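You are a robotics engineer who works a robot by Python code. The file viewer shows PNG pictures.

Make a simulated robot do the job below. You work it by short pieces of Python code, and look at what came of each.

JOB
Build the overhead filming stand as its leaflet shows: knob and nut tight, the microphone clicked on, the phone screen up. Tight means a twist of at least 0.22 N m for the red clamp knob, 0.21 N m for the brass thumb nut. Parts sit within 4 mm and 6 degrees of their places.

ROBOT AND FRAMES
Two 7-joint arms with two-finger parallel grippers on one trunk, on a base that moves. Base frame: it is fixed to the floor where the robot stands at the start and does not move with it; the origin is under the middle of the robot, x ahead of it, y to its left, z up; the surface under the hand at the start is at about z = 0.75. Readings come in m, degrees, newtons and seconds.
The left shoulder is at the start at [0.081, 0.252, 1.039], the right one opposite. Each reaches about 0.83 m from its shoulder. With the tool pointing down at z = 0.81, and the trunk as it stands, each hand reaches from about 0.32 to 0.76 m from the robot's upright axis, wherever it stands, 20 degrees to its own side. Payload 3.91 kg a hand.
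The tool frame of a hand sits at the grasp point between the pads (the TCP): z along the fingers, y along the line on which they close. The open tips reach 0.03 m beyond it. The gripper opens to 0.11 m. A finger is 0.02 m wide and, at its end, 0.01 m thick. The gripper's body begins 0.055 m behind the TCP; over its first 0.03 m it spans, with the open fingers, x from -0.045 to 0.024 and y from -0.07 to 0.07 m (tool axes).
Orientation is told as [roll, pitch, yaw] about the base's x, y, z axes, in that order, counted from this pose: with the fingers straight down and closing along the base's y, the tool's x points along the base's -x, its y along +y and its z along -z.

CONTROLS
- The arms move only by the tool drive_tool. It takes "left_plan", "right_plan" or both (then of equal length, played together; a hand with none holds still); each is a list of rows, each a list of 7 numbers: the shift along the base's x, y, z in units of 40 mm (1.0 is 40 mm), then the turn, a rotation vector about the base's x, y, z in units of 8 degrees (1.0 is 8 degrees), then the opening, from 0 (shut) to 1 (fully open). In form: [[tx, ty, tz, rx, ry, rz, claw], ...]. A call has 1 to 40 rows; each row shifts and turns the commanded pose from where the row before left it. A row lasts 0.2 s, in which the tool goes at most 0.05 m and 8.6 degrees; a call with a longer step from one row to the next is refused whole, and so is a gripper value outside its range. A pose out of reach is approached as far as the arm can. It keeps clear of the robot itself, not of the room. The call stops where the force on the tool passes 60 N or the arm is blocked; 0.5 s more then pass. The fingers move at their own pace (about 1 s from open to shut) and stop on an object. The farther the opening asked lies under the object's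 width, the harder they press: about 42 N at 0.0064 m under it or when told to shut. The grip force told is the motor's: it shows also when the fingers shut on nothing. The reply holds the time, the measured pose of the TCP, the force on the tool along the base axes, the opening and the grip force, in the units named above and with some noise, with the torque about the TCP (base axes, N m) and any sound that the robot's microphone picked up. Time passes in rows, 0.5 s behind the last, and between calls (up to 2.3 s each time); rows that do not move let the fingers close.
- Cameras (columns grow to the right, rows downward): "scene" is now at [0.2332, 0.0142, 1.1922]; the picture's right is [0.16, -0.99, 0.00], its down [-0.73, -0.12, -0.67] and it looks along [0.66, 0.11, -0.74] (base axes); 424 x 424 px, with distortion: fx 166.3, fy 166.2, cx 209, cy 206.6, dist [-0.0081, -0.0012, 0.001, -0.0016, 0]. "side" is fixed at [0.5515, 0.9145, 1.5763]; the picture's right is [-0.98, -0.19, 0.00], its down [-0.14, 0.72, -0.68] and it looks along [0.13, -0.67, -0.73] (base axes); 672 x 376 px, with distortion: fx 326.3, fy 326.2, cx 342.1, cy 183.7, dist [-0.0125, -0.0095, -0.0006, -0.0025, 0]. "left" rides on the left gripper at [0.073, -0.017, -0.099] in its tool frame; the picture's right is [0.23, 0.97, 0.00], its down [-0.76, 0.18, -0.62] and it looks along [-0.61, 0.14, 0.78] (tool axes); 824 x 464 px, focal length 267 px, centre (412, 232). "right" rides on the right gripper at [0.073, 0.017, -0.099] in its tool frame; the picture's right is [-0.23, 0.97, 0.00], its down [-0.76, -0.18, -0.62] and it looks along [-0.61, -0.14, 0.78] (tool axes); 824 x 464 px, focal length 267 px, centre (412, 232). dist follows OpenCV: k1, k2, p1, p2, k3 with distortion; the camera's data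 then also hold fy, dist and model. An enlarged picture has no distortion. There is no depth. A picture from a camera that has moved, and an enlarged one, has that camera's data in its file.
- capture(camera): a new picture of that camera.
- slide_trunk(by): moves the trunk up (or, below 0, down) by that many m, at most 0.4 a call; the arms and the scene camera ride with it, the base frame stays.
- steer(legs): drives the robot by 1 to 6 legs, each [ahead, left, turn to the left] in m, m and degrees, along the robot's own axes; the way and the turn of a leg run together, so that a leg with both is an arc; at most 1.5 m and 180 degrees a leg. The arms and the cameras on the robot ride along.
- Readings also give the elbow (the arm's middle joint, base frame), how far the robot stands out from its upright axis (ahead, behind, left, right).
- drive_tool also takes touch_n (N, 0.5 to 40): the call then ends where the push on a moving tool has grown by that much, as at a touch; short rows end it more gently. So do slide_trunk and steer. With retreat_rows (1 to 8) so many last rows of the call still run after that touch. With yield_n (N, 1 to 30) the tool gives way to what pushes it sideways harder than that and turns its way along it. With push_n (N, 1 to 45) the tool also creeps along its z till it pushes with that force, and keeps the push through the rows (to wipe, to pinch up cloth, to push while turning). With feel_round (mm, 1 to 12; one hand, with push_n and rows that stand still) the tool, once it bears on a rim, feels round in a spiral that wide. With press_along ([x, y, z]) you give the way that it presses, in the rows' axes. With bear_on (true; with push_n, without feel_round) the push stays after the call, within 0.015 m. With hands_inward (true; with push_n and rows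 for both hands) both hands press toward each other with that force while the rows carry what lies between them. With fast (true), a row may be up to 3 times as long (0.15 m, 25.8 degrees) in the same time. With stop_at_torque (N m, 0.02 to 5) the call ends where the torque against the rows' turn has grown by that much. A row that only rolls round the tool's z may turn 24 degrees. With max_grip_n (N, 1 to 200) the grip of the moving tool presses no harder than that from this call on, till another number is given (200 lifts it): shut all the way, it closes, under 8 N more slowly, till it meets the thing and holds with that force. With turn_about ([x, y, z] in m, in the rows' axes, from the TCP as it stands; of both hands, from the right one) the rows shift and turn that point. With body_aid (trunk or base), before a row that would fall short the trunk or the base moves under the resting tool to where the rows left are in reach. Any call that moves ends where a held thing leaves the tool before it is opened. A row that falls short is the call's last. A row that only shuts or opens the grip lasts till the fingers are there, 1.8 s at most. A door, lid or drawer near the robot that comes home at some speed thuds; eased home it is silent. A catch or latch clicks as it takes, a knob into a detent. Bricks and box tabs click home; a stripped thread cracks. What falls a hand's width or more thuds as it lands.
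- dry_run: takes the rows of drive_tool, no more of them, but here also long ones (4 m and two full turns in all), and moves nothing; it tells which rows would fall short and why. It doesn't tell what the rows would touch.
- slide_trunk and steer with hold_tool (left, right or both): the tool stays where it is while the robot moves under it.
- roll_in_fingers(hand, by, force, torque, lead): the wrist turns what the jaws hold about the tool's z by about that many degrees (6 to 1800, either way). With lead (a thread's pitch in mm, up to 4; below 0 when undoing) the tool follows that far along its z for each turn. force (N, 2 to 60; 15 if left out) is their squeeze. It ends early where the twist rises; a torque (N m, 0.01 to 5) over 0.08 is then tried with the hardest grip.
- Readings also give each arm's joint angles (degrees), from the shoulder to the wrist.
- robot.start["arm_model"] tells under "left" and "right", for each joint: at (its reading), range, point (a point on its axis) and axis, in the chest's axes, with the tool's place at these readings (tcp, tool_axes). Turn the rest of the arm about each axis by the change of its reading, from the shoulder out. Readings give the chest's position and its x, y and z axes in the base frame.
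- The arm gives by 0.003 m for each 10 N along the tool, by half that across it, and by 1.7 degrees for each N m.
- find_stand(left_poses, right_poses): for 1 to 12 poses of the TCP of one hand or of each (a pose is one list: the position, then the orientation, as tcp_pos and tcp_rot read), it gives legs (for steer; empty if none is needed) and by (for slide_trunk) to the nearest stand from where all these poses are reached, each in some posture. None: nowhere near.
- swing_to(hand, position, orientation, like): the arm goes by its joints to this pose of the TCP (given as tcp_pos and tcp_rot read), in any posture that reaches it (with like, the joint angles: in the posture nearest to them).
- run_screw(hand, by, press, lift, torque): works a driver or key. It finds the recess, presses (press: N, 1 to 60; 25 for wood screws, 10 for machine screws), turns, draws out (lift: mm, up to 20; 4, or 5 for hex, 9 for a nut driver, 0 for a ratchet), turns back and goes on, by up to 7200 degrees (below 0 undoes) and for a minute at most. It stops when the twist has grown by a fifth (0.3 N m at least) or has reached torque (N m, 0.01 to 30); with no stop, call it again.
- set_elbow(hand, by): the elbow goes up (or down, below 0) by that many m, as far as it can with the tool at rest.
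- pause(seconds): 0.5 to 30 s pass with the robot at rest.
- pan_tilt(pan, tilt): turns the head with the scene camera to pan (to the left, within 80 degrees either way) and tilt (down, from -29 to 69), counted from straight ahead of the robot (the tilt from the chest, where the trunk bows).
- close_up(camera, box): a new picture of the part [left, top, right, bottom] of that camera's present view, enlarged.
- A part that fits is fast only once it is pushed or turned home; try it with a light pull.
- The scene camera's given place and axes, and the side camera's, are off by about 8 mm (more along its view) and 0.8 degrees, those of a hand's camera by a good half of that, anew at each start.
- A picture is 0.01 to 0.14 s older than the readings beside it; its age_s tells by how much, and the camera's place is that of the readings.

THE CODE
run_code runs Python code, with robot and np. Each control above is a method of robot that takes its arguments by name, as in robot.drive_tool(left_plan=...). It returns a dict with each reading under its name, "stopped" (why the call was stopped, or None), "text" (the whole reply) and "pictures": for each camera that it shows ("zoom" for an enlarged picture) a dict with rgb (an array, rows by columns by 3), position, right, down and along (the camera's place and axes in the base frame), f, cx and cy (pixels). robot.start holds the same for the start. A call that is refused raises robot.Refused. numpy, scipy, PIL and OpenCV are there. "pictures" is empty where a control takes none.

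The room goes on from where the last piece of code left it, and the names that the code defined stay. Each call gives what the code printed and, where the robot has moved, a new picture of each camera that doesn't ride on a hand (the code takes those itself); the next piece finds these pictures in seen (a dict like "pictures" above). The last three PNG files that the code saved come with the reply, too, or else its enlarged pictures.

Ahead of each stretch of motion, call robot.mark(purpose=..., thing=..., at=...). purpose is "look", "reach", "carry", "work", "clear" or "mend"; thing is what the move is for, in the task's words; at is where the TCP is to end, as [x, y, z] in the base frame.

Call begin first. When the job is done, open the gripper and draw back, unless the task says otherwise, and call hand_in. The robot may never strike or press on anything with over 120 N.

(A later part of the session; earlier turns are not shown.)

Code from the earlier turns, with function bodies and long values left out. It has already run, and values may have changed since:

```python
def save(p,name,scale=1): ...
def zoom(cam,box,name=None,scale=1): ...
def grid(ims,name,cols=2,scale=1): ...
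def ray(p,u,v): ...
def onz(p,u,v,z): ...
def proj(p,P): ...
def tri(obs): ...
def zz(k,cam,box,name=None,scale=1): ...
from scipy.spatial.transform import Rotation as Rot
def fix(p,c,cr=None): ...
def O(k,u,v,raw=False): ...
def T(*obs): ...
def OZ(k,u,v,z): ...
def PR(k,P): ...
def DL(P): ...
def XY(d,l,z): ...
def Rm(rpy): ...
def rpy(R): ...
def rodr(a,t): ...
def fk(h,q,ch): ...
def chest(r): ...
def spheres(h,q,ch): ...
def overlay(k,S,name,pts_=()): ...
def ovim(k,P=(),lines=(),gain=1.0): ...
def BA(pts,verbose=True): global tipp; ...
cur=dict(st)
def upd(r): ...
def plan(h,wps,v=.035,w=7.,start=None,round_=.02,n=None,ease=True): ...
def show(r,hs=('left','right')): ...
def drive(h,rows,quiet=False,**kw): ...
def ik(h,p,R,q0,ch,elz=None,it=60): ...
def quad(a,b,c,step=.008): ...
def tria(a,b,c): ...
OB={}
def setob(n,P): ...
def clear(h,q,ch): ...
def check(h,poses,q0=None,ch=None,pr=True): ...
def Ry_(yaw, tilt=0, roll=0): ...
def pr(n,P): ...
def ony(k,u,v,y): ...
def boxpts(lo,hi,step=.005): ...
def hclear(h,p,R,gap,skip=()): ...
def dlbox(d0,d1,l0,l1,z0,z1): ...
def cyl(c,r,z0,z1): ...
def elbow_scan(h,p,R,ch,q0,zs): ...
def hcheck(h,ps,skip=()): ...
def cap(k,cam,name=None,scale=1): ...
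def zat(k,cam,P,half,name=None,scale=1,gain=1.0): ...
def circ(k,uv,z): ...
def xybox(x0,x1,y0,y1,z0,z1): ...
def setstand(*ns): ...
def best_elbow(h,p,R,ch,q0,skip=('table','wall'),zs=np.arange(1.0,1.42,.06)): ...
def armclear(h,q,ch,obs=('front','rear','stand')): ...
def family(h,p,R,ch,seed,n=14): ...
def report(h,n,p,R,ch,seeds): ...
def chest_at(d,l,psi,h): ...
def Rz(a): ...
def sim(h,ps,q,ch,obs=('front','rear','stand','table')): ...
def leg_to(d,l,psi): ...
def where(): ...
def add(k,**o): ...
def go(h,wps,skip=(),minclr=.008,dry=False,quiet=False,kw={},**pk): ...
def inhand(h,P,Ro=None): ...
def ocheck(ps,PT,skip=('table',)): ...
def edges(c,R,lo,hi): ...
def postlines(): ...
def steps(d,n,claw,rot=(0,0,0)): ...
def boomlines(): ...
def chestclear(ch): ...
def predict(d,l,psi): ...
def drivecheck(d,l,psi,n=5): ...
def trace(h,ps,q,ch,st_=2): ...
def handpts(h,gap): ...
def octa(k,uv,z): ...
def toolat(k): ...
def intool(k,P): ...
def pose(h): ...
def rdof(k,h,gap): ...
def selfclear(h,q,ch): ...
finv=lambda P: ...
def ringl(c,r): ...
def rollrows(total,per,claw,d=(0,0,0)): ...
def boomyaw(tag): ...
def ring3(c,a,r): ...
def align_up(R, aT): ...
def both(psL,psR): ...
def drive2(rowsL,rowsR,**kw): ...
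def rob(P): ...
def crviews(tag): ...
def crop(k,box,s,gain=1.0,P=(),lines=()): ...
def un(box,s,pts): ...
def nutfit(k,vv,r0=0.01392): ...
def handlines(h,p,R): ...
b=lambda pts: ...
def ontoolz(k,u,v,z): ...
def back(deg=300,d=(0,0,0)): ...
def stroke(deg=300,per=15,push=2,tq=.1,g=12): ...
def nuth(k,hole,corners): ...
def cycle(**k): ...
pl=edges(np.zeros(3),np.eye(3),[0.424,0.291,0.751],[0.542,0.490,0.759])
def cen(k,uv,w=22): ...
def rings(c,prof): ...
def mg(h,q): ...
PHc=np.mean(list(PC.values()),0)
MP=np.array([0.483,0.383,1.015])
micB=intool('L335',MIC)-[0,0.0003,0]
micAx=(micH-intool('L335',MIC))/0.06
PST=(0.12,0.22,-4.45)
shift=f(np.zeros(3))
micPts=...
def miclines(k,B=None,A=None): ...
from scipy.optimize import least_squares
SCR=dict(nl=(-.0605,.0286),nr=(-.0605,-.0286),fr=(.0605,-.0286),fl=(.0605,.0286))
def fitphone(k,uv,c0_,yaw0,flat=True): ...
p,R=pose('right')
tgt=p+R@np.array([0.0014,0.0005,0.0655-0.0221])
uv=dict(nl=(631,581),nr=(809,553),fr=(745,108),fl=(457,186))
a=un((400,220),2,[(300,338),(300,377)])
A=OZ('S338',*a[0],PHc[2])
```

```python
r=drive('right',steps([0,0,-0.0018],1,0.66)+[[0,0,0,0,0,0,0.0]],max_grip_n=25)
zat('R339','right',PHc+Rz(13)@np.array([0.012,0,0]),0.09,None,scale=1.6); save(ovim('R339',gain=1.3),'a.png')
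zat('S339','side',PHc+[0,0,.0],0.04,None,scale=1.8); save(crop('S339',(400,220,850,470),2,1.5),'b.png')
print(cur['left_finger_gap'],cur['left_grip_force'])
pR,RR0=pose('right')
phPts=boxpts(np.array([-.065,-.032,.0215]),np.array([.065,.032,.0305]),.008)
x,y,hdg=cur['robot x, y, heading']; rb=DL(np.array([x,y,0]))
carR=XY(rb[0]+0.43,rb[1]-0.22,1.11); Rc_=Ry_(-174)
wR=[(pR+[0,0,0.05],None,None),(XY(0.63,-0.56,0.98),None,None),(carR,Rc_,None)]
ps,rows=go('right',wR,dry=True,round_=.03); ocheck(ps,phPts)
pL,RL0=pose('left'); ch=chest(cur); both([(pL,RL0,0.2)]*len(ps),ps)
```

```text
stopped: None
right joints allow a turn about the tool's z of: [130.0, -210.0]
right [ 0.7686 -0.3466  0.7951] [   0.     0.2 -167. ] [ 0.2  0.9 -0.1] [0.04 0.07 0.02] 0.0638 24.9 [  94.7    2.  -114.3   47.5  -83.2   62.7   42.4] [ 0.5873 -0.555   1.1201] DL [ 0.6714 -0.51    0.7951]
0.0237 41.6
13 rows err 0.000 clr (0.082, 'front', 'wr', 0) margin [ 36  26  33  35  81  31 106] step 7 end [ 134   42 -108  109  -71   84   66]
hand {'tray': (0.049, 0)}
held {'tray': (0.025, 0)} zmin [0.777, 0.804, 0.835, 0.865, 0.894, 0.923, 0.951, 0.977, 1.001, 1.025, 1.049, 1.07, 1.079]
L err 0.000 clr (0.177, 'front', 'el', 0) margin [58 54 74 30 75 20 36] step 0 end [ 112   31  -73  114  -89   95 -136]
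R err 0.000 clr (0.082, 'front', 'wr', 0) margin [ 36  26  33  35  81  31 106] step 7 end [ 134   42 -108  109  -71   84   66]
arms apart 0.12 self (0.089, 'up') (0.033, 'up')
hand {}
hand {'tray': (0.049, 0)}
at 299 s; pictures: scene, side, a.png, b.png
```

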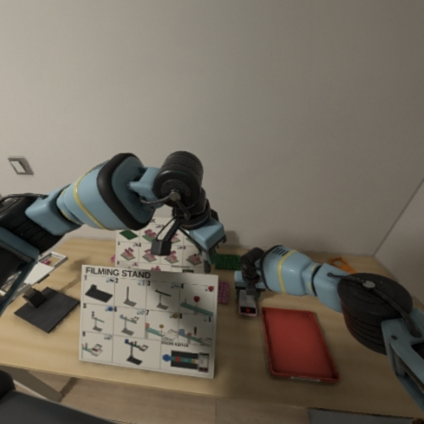

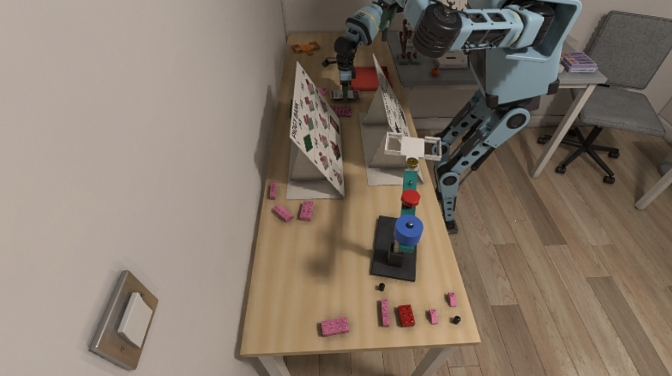

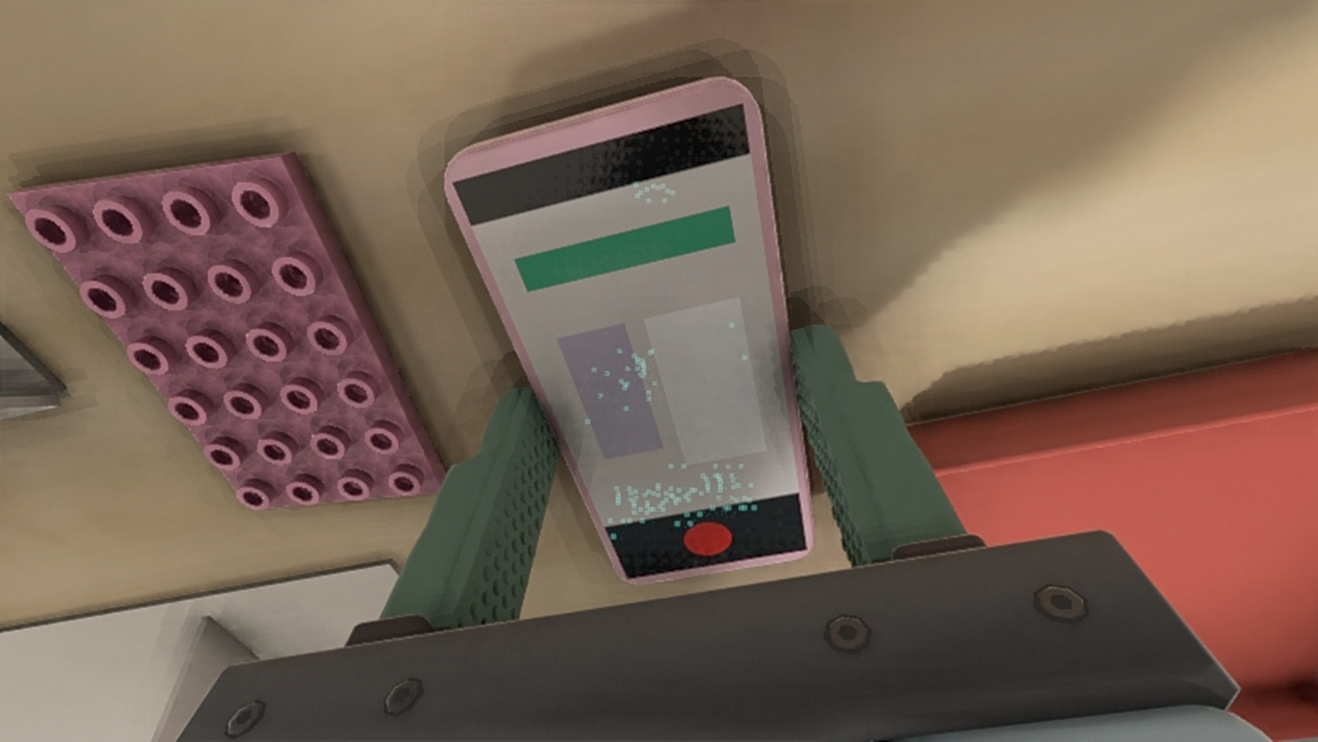

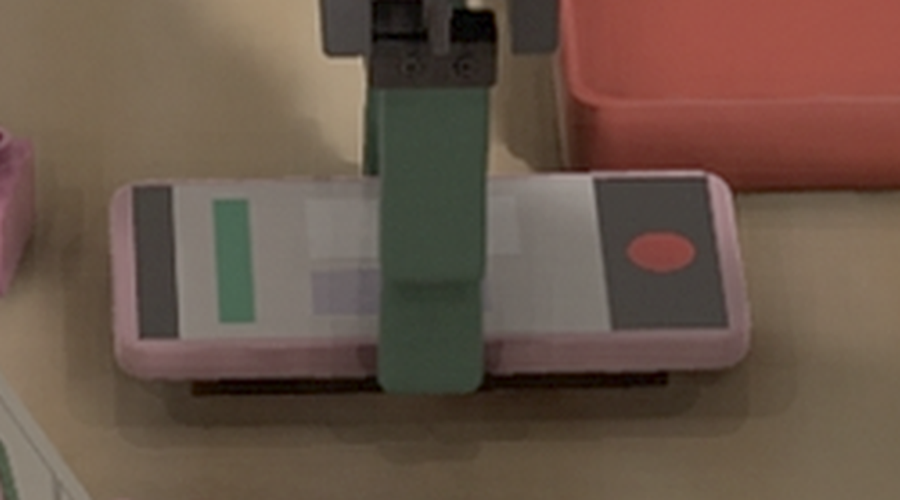

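```python
uv=dict(nl=(627,578),nr=(806,549),fr=(742,104),fl=(453,182))
c,Rph,a,e=fitphone('R339',uv,PHc,13,False); print(c,a,e,intool('R339',c))
robot.mark(purpose='carry',thing='phone',at=[float(x) for x in carR])
r=go('right',[(pR+[0,0,0.035],None,None)],v=.014)
pR,RR0=pose('right')
zat('R340','right',pR+RR0@np.array([0.012,0,.022]),0.09,None,scale=1.6); save(ovim('R340',gain=1.3),'a.png')
zat('S340','side',PHc+[0,0,.02],0.04,None,scale=1.8); save(crop('S340',(400,180,850,500),2,1.5),'b.png')
```

```text
[ 0.7676 -0.3447  0.7725] [12.9464 -0.0269 -0.1666] 0.11237190317388013 [ 0.0001 -0.      0.0223]
5 rows err 0.000 clr (0.081, 'front', 'wr', 2) margin [ 71  25  33  46  81  50 127] step 2 end [  99    4 -114   54  -83   65   45]
hand {'tray': (0.048, 0)}
stopped: None
right joints allow a turn about the tool's z of: [130.0, -210.0]
right [ 0.7685 -0.3451  0.8302] [   0.1    0.2 -167. ] [ 0.4  0.1 -1. ] [-0.02 -0.02  0.01] 0.0634 23.7 [  98.9    4.4 -113.6   53.7  -82.9   65.    45.2] [ 0.5942 -0.5699  1.1462] DL [ 0.6716 -0.5085  0.8302]
at 301 s; pictures: scene, side, a.png, b.png
```

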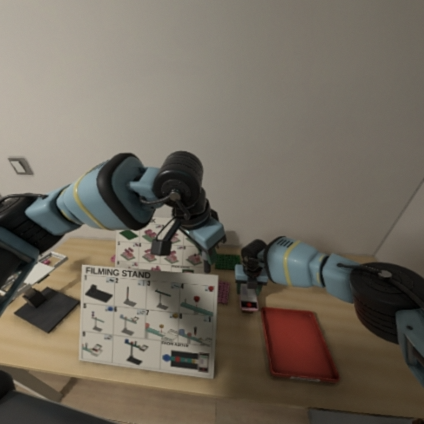

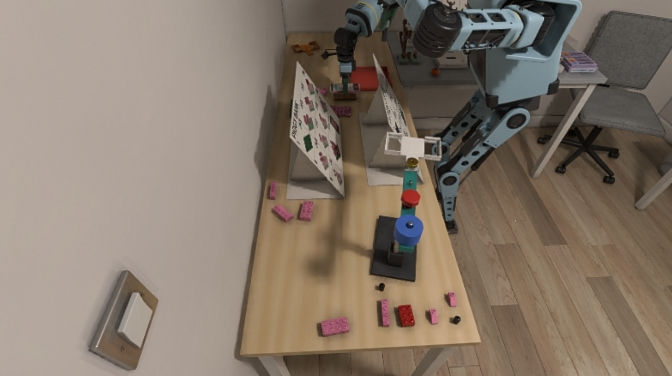

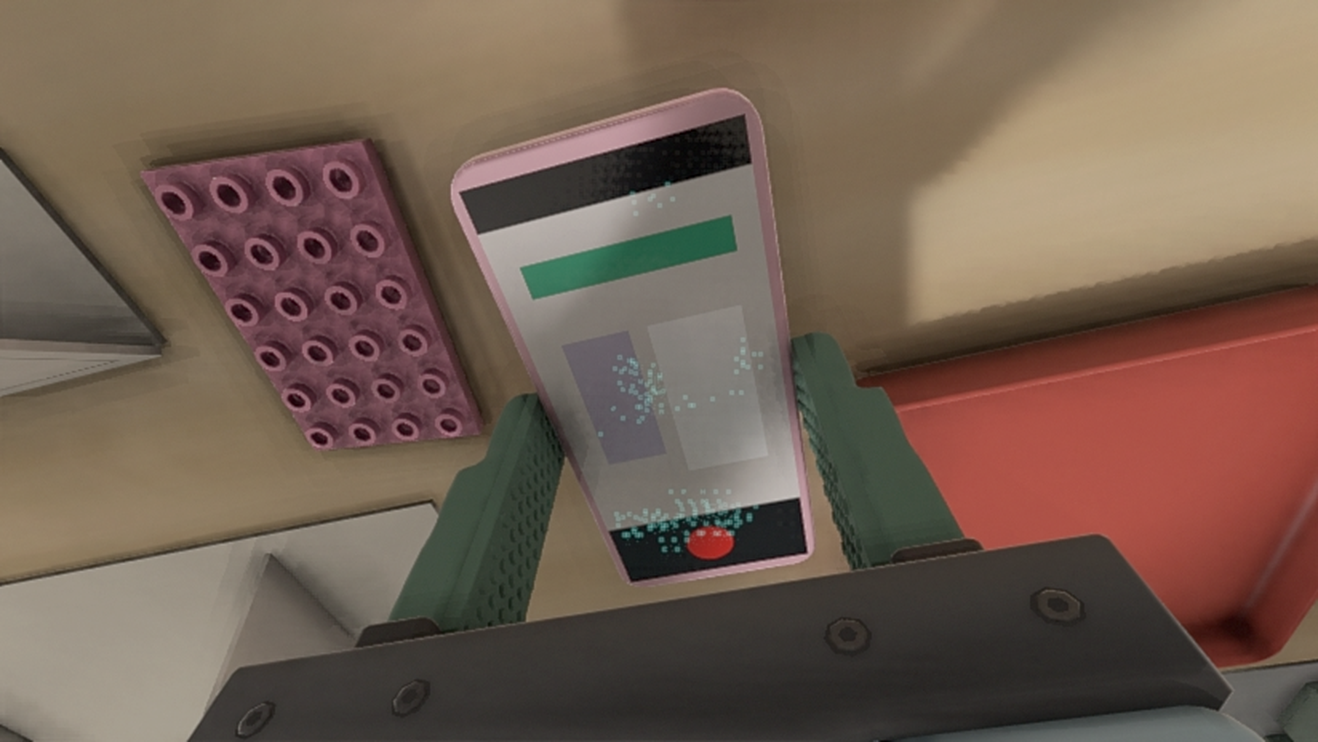

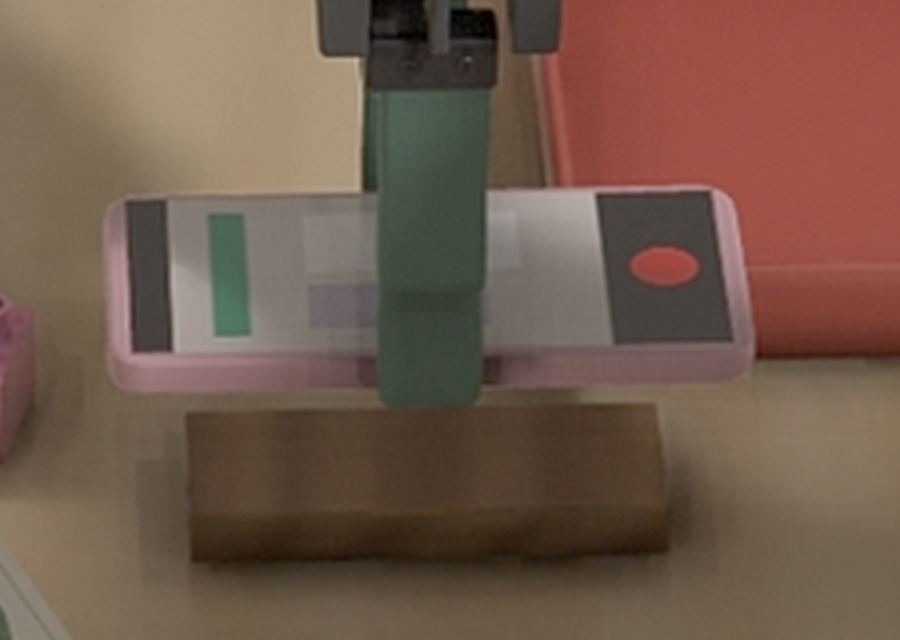

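```python
uv=dict(nl=(630,581),nr=(807,553),fr=(744,115),fl=(458,192))
c,Rph,a,e=fitphone('R340',uv,pR+RR0@np.array([0,0,.022]),13,False); print(c,a,e,intool('R340',c))
phC=intool('R340',c); phR=toolat('R340')[1].T@Rph
wR=[(XY(0.645,-0.545,0.96),None,None),(carR,Rc_,None)]
r=go('right',wR,round_=.03)
show(r,('left',))
OB.pop('tray',None)
drivecheck(*PST,n=12); print(leg_to(*PST))
for h,PT in(('left',micPts),('right',phPts)):
    p,R=pose(h); ocheck([(p+shift*t,R,0) for t in np.linspace(0,1.04,27)],PT)
```

```text
[ 0.7676 -0.3445  0.8068] [12.8997 -0.3484 -0.5567] 0.48431681767408463 [ 0.0002 -0.0001  0.0218]
12 rows err 0.000 clr (0.082, 'front', 'wr', 0) margin [ 36  29  34  35  81  30 106] step 6 end [ 134   42 -107  109  -72   85   66]
hand {'tray': (0.058, 0)}
stopped: None
right joints allow a turn about the tool's z of: [110.0, -240.0]
right [ 0.6626 -0.4966  1.11  ] [  -0.3   -0.2 -174.1] [-0.1 -0.4 -0.7] [-0.04 -0.01 -0.04] 0.0634 23.9 [ 134.1   41.7 -107.7  109.   -71.1   84.2   65.9] [ 0.5411 -0.7783  1.3213] DL [ 0.5345 -0.6325  1.11  ]
stopped: None
right joints allow a turn about the tool's z of: [110.0, -240.0]
left [ 0.6077 -0.2339  1.1468] [  0.1 -14.6 -30. ] [ 0.4 -0.7  0. ] [ 0.01 -0.01  0.  ] 0.0237 42.2 [ 112.1   31.1  -73.5  114.1  -89.4   95.2 -135.4] [0.4709 0.0716 1.2435] DL [ 0.5398 -0.3641  1.1468]
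{'lefthand-stand': 0.072, 'righthand-front': 0.069, 'righthand-stand': 0.069}
[-0.03328979008816395, 0.6307453378317662, 0.0]
held {'stand': (0.028, 26)} zmin [1.07, 1.07, 1.07, 1.07, 1.07, 1.07, 1.07, 1.07, 1.07, 1.07, 1.07, 1.07, 1.07, 1.07, 1.07, 1.07, 1.07, 1.07, 1.07, 1.07, 1.07, 1.07, 1.07, 1.07, 1.07, 1.07, 1.07]
held {'stand': (0.058, 26)} zmin [1.081, 1.081, 1.081, 1.081, 1.081, 1.081, 1.081, 1.081, 1.081, 1.081, 1.081, 1.081, 1.081, 1.081, 1.081, 1.081, 1.081, 1.081, 1.081, 1.081, 1.081, 1.081, 1.081, 1.081, 1.081, 1.081, 1.081]
at 303 s; pictures: scene, side
```

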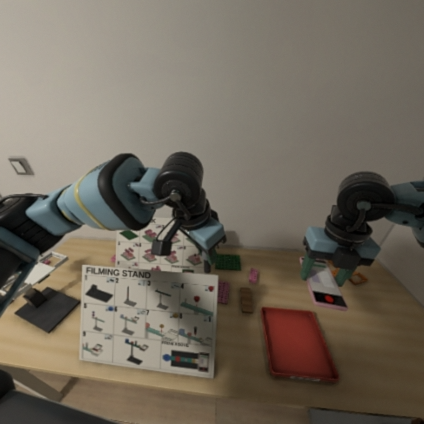

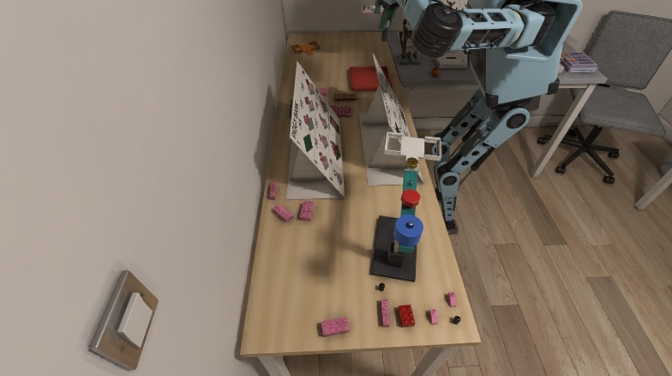

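```python
MPt,e=T(('S331',537,327),('C330',512,538)); print(MPt,e)
robot.mark(purpose='carry',thing='microphone',at=[float(MP[0]),float(MP[1]),1.086])
r=upd(robot.steer(legs=[leg_to(*PST)])); print(r['stopped']); where(); show(r)
pL,RL0=pose('left')
zat('L341','left',(pL+RL0@micB+MPt)/2+[0,0,.01],0.06,None,scale=1.4); save(ovim('L341',[MPt],miclines('L341'),gain=1.3),'a.png')
zat('C341','scene',MPt+[0,0,.03],0.06,None,scale=2.2); save(ovim('C341',[MPt],miclines('L341'),gain=1.3),'b.png')
zat('S341','side',MPt+[0,0,.03],0.06,None,scale=1.5); save(ovim('S341',[MPt],miclines('L341'),gain=1.3),'c.png')
print(pL+RL0@micB,RL0@micAx)
```

```text
[0.4826 0.3827 1.0274] [0.0005, 0.0005]
None
robot DL [0.1219 0.2168] psi -4.149999999999999 chest [0.0888, 0.2434, 1.2183] [-0.467, 0.048]
stopped: None
left [0.4813 0.3839 1.1464] [  0.2 -14.7 -29.9] [ 1.2  0.1 -0.7] [ 0.01 -0.02 -0.02] 0.0237 41.7 [ 112.2   31.1  -73.5  114.1  -89.4   95.2 -135.4] [0.3425 0.6864 1.2428] DL [0.5551 0.2663 1.1464]
right [0.5364 0.1188 1.1096] [  -0.3   -0.2 -174. ] [ 0.7 -0.1 -1.7] [-0.02  0.02  0.  ] 0.0634 24.1 [ 134.1   41.7 -107.7  109.   -71.2   84.2   65.9] [ 0.416  -0.1601  1.3215] DL [ 0.5494 -0.0044  1.1096]
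[0.4834 0.3811 1.0733] [ 0.0113 -0.0033  0.9999]
at 309 s; pictures: scene, side, a.png, b.png, c.png
```

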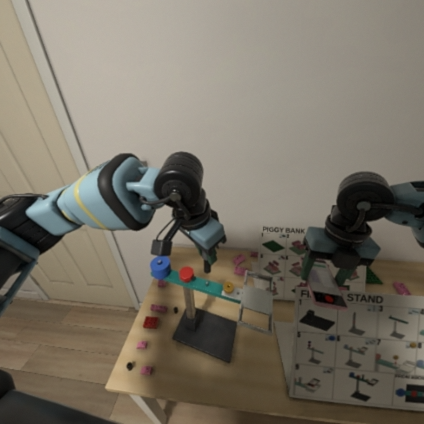

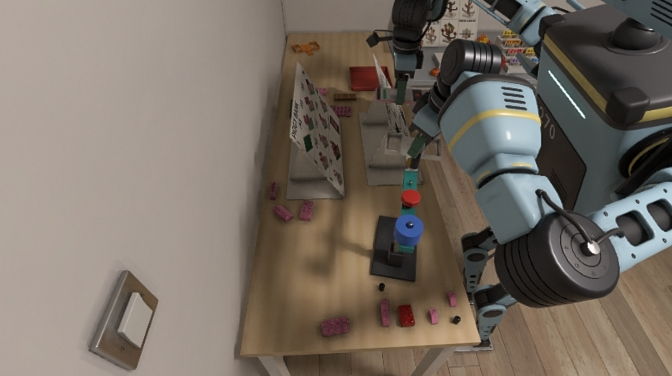

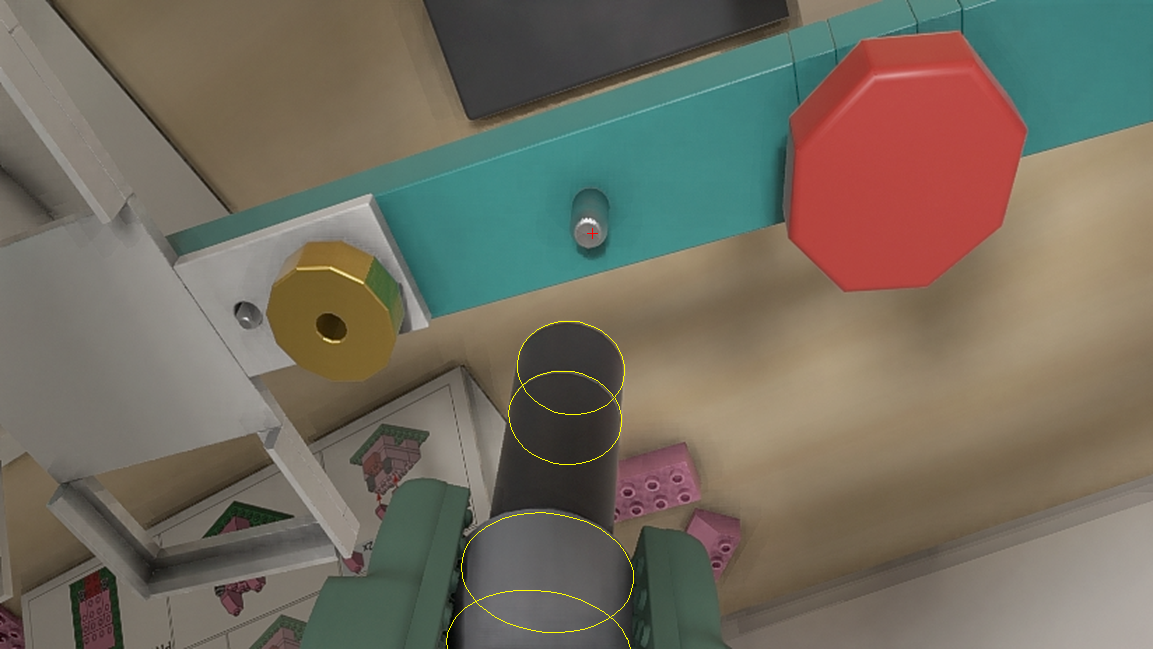

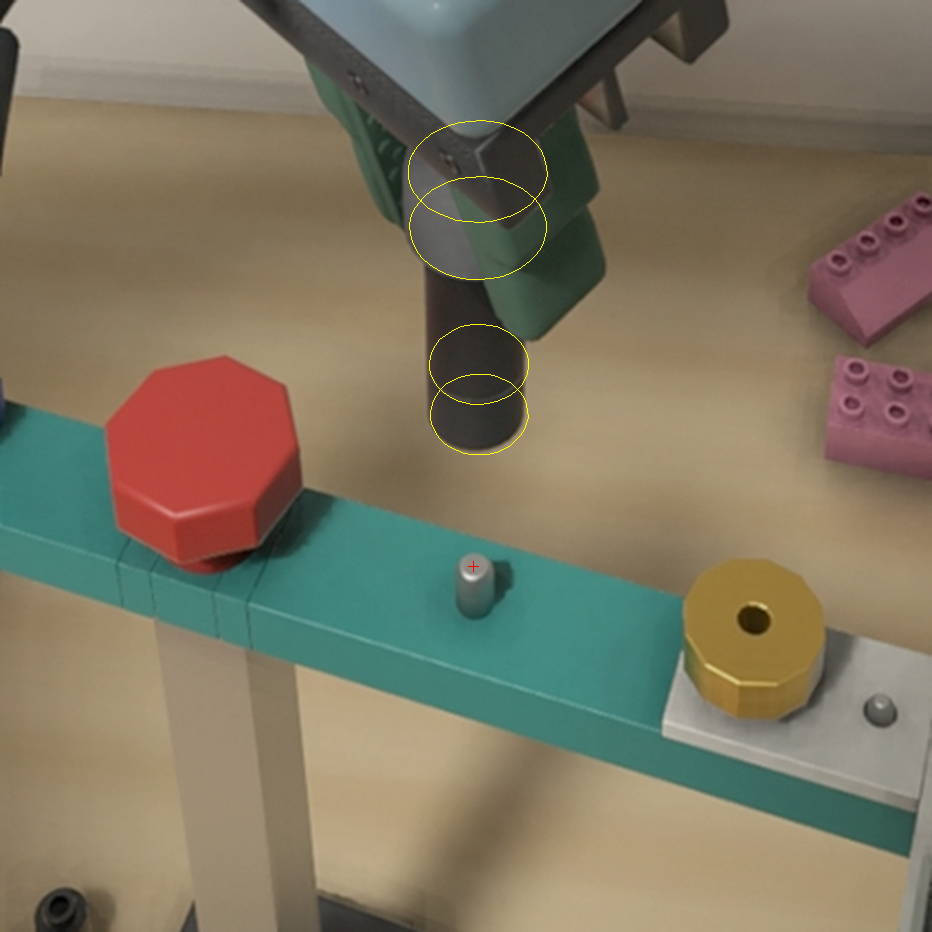

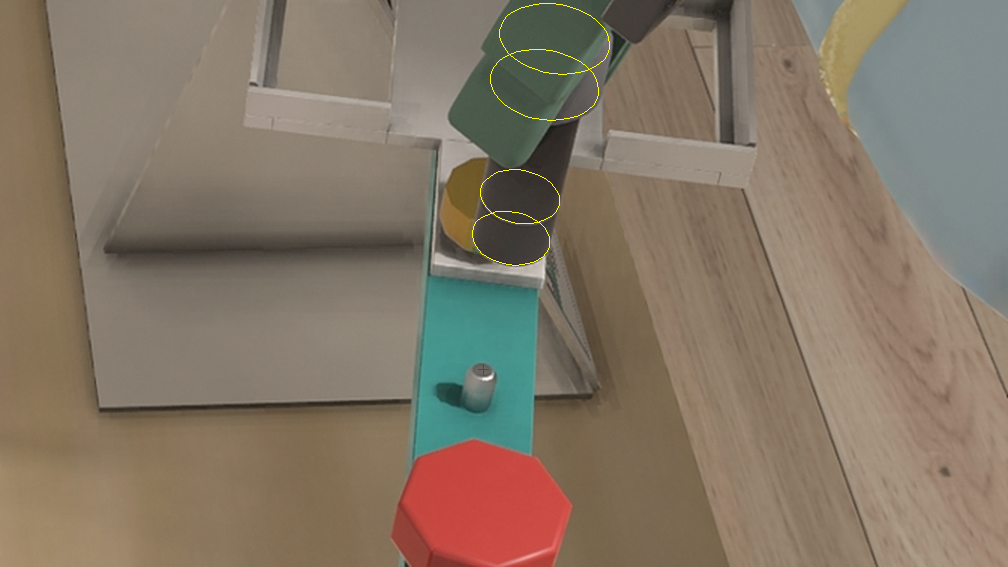

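```python
pinL=OZ('L341',588,233,MPt[2]); print(pinL)
pL,RL0=toolat('L341'); Ru=align_up(RL0,micAx); print(rpy(Ru),Ru@micAx)
tgt=pinL+[0,0,0.0035]-Ru@micB
r=go('left',[(tgt,Ru,None)],v=.014)
def micviews(n):
    zat('L%d'%n,'left',MPt+[0,0,.012],0.03,None,scale=1.4); ml=miclines('L%d'%n); save(ovim('L%d'%n,[MPt],ml[:2],gain=1.4),'a.png')
    zat('C%d'%n,'scene',MPt+[0,0,.012],0.03,None,scale=2.2); save(ovim('C%d'%n,[MPt],gain=1.4),'b.png')
    zat('S%d'%n,'side',MPt+[0,0,.012],0.03,None,scale=1.5); save(crop('S%d'%n,(380,100,680,420),3,1.4,P=[MPt]),'c.png')
    p,R=toolat('L%d'%n); print(p+R@micB,R@micAx)
micviews(342)
```

```text
[0.4823 0.3818 1.0274]
[  0.1949 -15.2411 -30.0664] [ 0. -0.  1.]
5 rows err 0.000 clr (0.398, 'table', 'el', 4) margin [58 54 71 26 69 20 37] step 2 end [ 108   33  -76  118  -95   92 -134]
hand {'stand': (0.04, 4)}
stopped: None
left joints allow a turn about the tool's z of: [30.0, -310.0]
left [0.4788 0.3838 1.1048] [  0.2 -15.3 -29.9] [ 0.1  0.8 -0.8] [ 0.02  0.01 -0.01] 0.0237 42.1 [ 107.8   32.5  -76.1  117.4  -94.9   91.8 -134.5] [0.3404 0.6935 1.2178] DL [0.5526 0.2667 1.1048]
[0.4827 0.3825 1.0311] [-0.0004  0.0016  1.    ]
at 311 s; pictures: scene, side, a.png, b.png, c.png
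```

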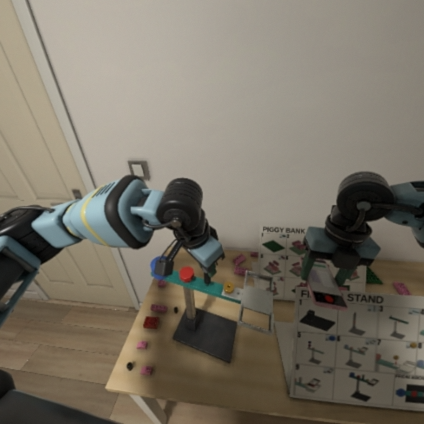

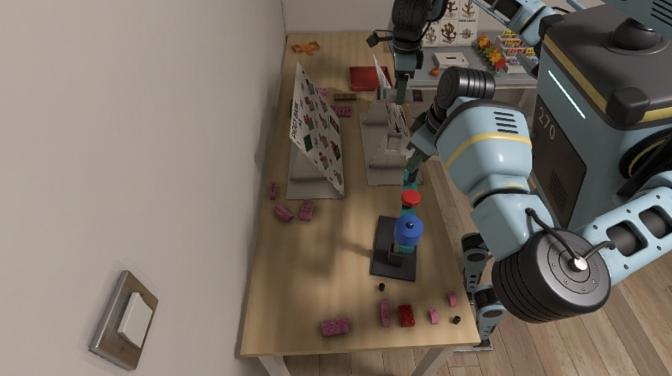

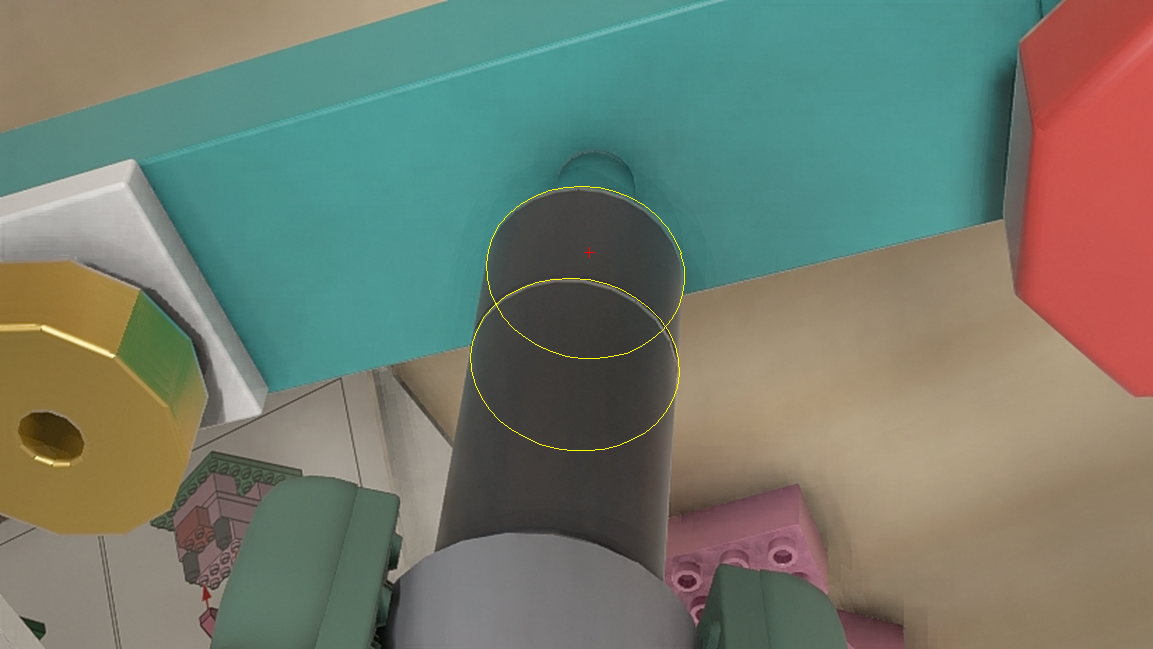

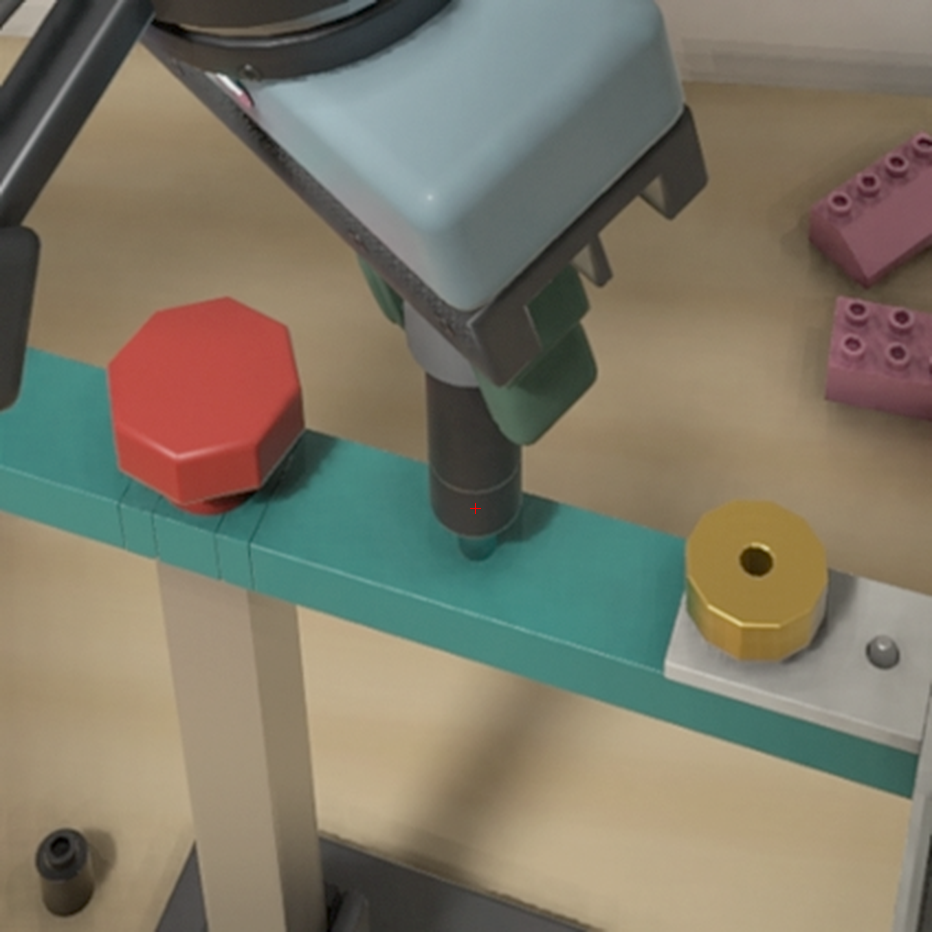

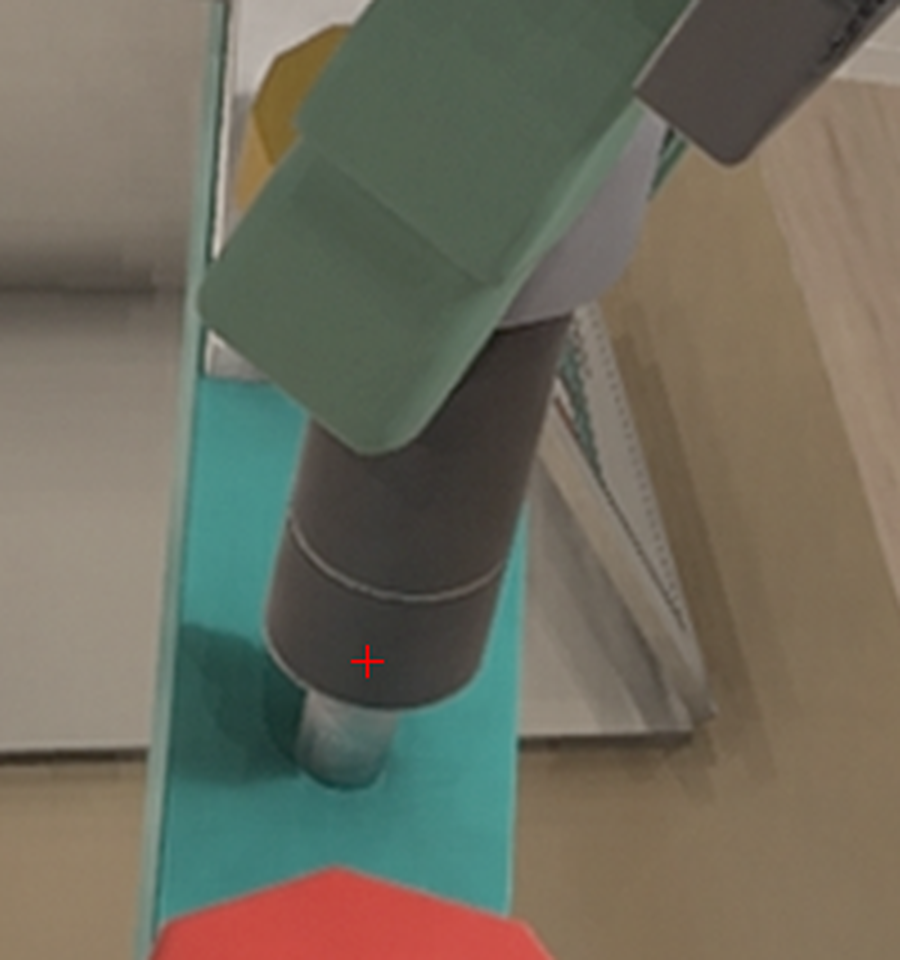

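```python
robot.mark(purpose='work',thing='microphone',at=[0.4788,0.3838,1.0885])
r=drive('left',steps([0.0002,0,-0.0165],11,0),touch_n=5)
print([ (k,v) for k,v in r.items() if 'sound' in k or 'heard' in k or 'microphone' in k])
micviews(343)
```

```text
stopped: None
left joints allow a turn about the tool's z of: [30.0, -310.0] | heard: snap
left [0.4792 0.3847 1.0887] [  0.  -15.4 -30. ] [0.7 0.  0.9] [-0.17  0.03 -0.01] 0.0237 42.2 [ 106.1   33.   -77.1  118.2  -96.8   90.4 -134.4] [0.3385 0.6968 1.2066] DL [0.5532 0.2675 1.0887]
[('heard', 'snap')]
[0.4826 0.3838 1.0147] [-0.0004  0.0056  1.    ]
at 313 s; pictures: scene, side, a.png, b.png, c.png
```

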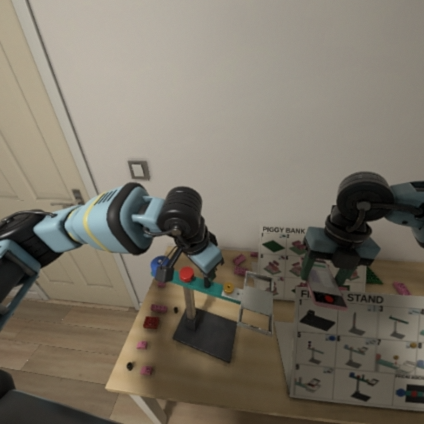

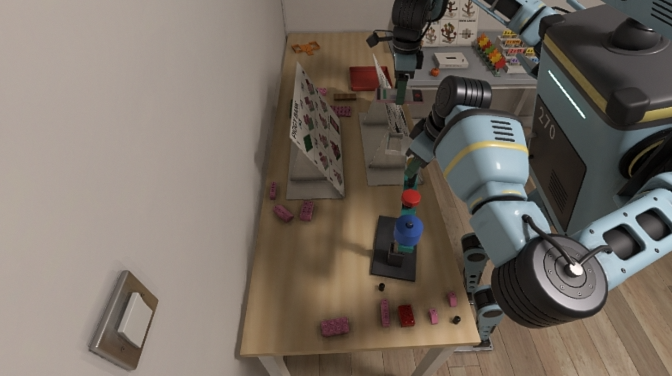

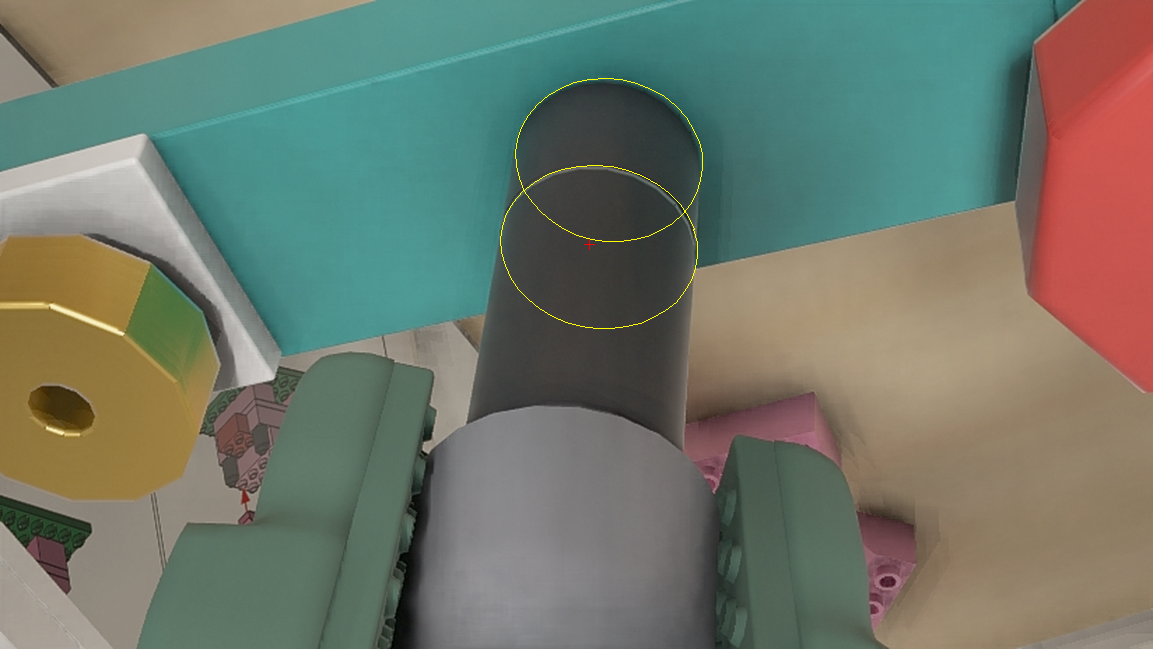

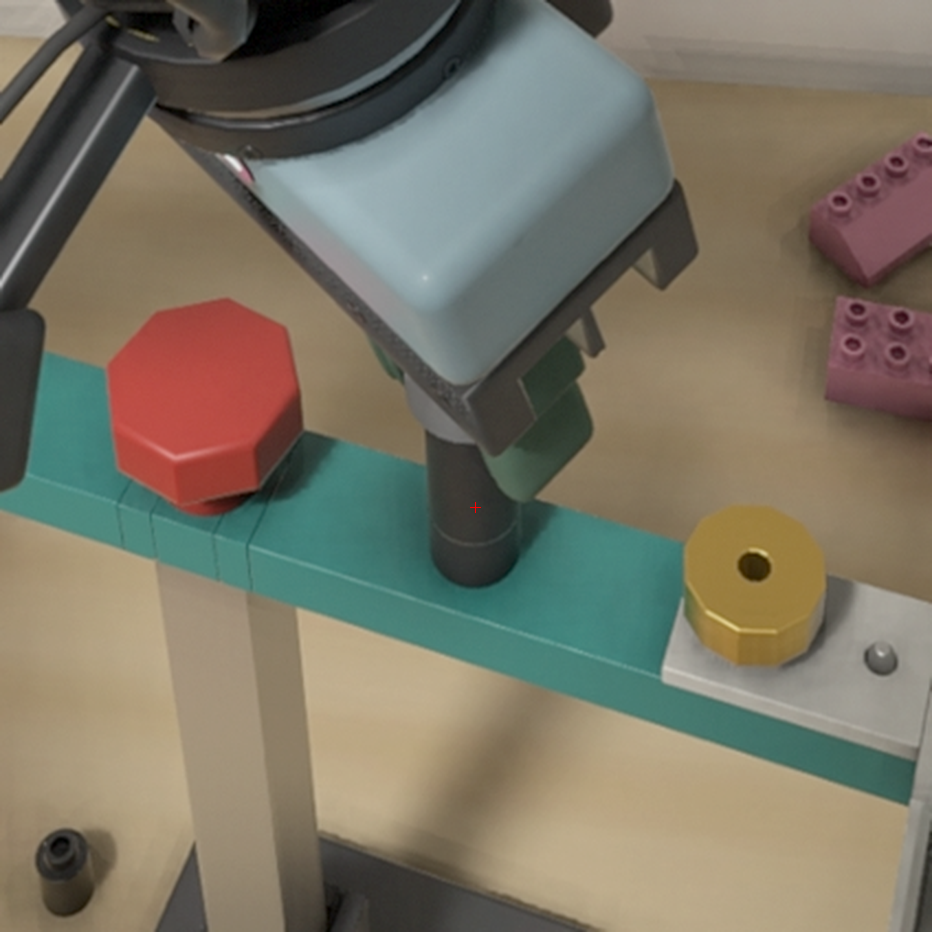

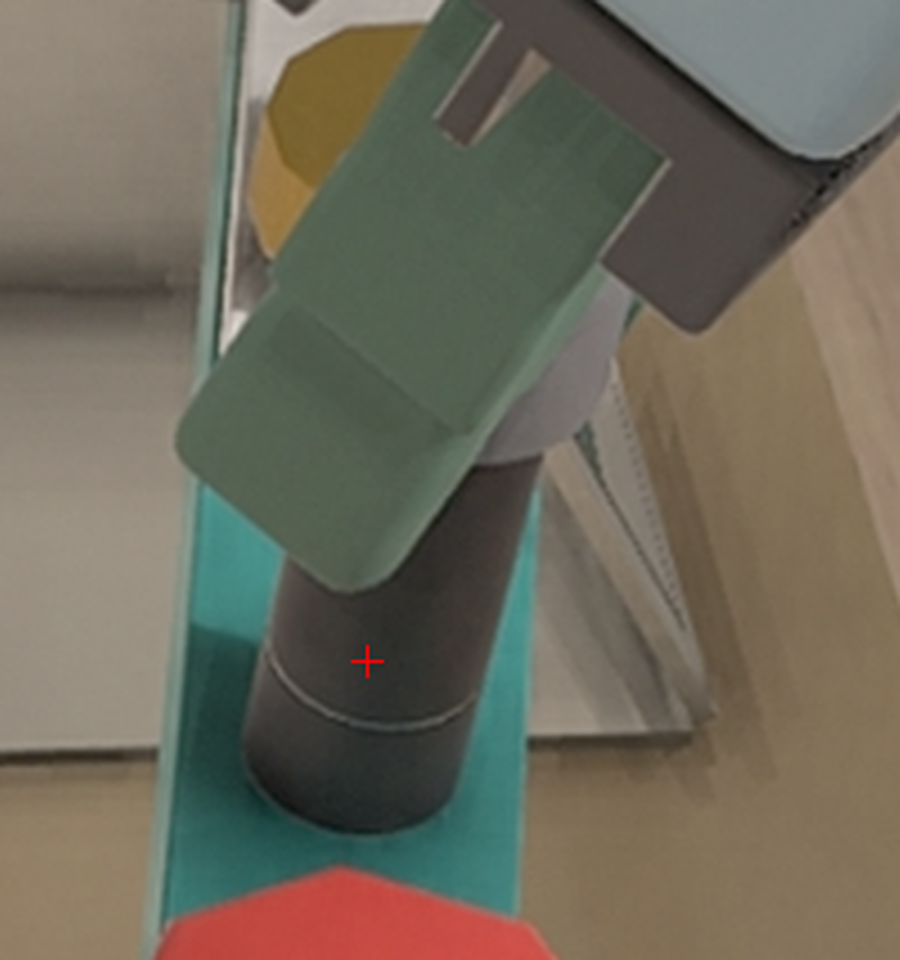

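```python
def heard(r): return r.get('heard')
r=drive('left',steps([0.0004,0,-0.004],5,0),touch_n=8); print(heard(r))
zat('S344','side',MPt+[0,0,.012],0.03,None,scale=1.5)
r=drive('left',steps([0,0,0.005],10,0),touch_n=3); print(heard(r))
r=upd(robot.pause(seconds=0.5)); print(r['left_mean force'] if 'left_mean force' in r else r['text'])
zat('S345','side',MPt+[0,0,.012],0.03,None,scale=1.5)
grid([crop(k,(380,100,680,420),2,1.4,P=[MPt]) for k in('S343','S344','S345')],'a.png',cols=3)
zat('C345','scene',[0.483,0.40,0.9],0.17,None,scale=2.6); save(ovim('C345',[MPt],pl,gain=1.3),'b.png')
```

```text
stopped: stopped in row 5 (left hand): the force on the tool changed by as much as was asked; the commanded pose now lies on the row's line, as far along as the tool got
left joints allow a turn about the tool's z of: [30.0, -310.0] | stopped in row 5 (left hand): the force on the tool changed by as much as was asked; the commanded pose now lies on the row's line, as far along as the tool got
left [0.4794 0.3845 1.0886] [  0.  -15.4 -30. ] [0.1 0.8 0.5] [-0.02  0.04  0.03] 0.0237 41.9 [ 106.1   33.   -77.1  118.1  -96.9   90.5 -134.4] [0.3385 0.6968 1.2066] DL [0.5534 0.2673 1.0886]
None
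stopped: stopped in row 5 (left hand): the force on the tool changed by as much as was asked; the commanded pose now lies on the row's line, as far along as the tool got
left joints allow a turn about the tool's z of: [30.0, -310.0] | stopped in row 5 (left hand): the force on the tool changed by as much as was asked; the commanded pose now lies on the row's line, as far along as the tool got
left [0.4805 0.3844 1.0881] [ -0.1 -15.4 -30. ] [-1.2  0.4 -0.1] [-0.02  0.08  0.01] 0.0237 41.7 [ 106.    33.   -77.   118.   -96.8   90.5 -134.5] [0.3385 0.6968 1.2066] DL [0.5544 0.2669 1.0881]
None
[-0.26, 0.89, -0.34]
at 317 s; pictures: scene, side, a.png, b.png
```

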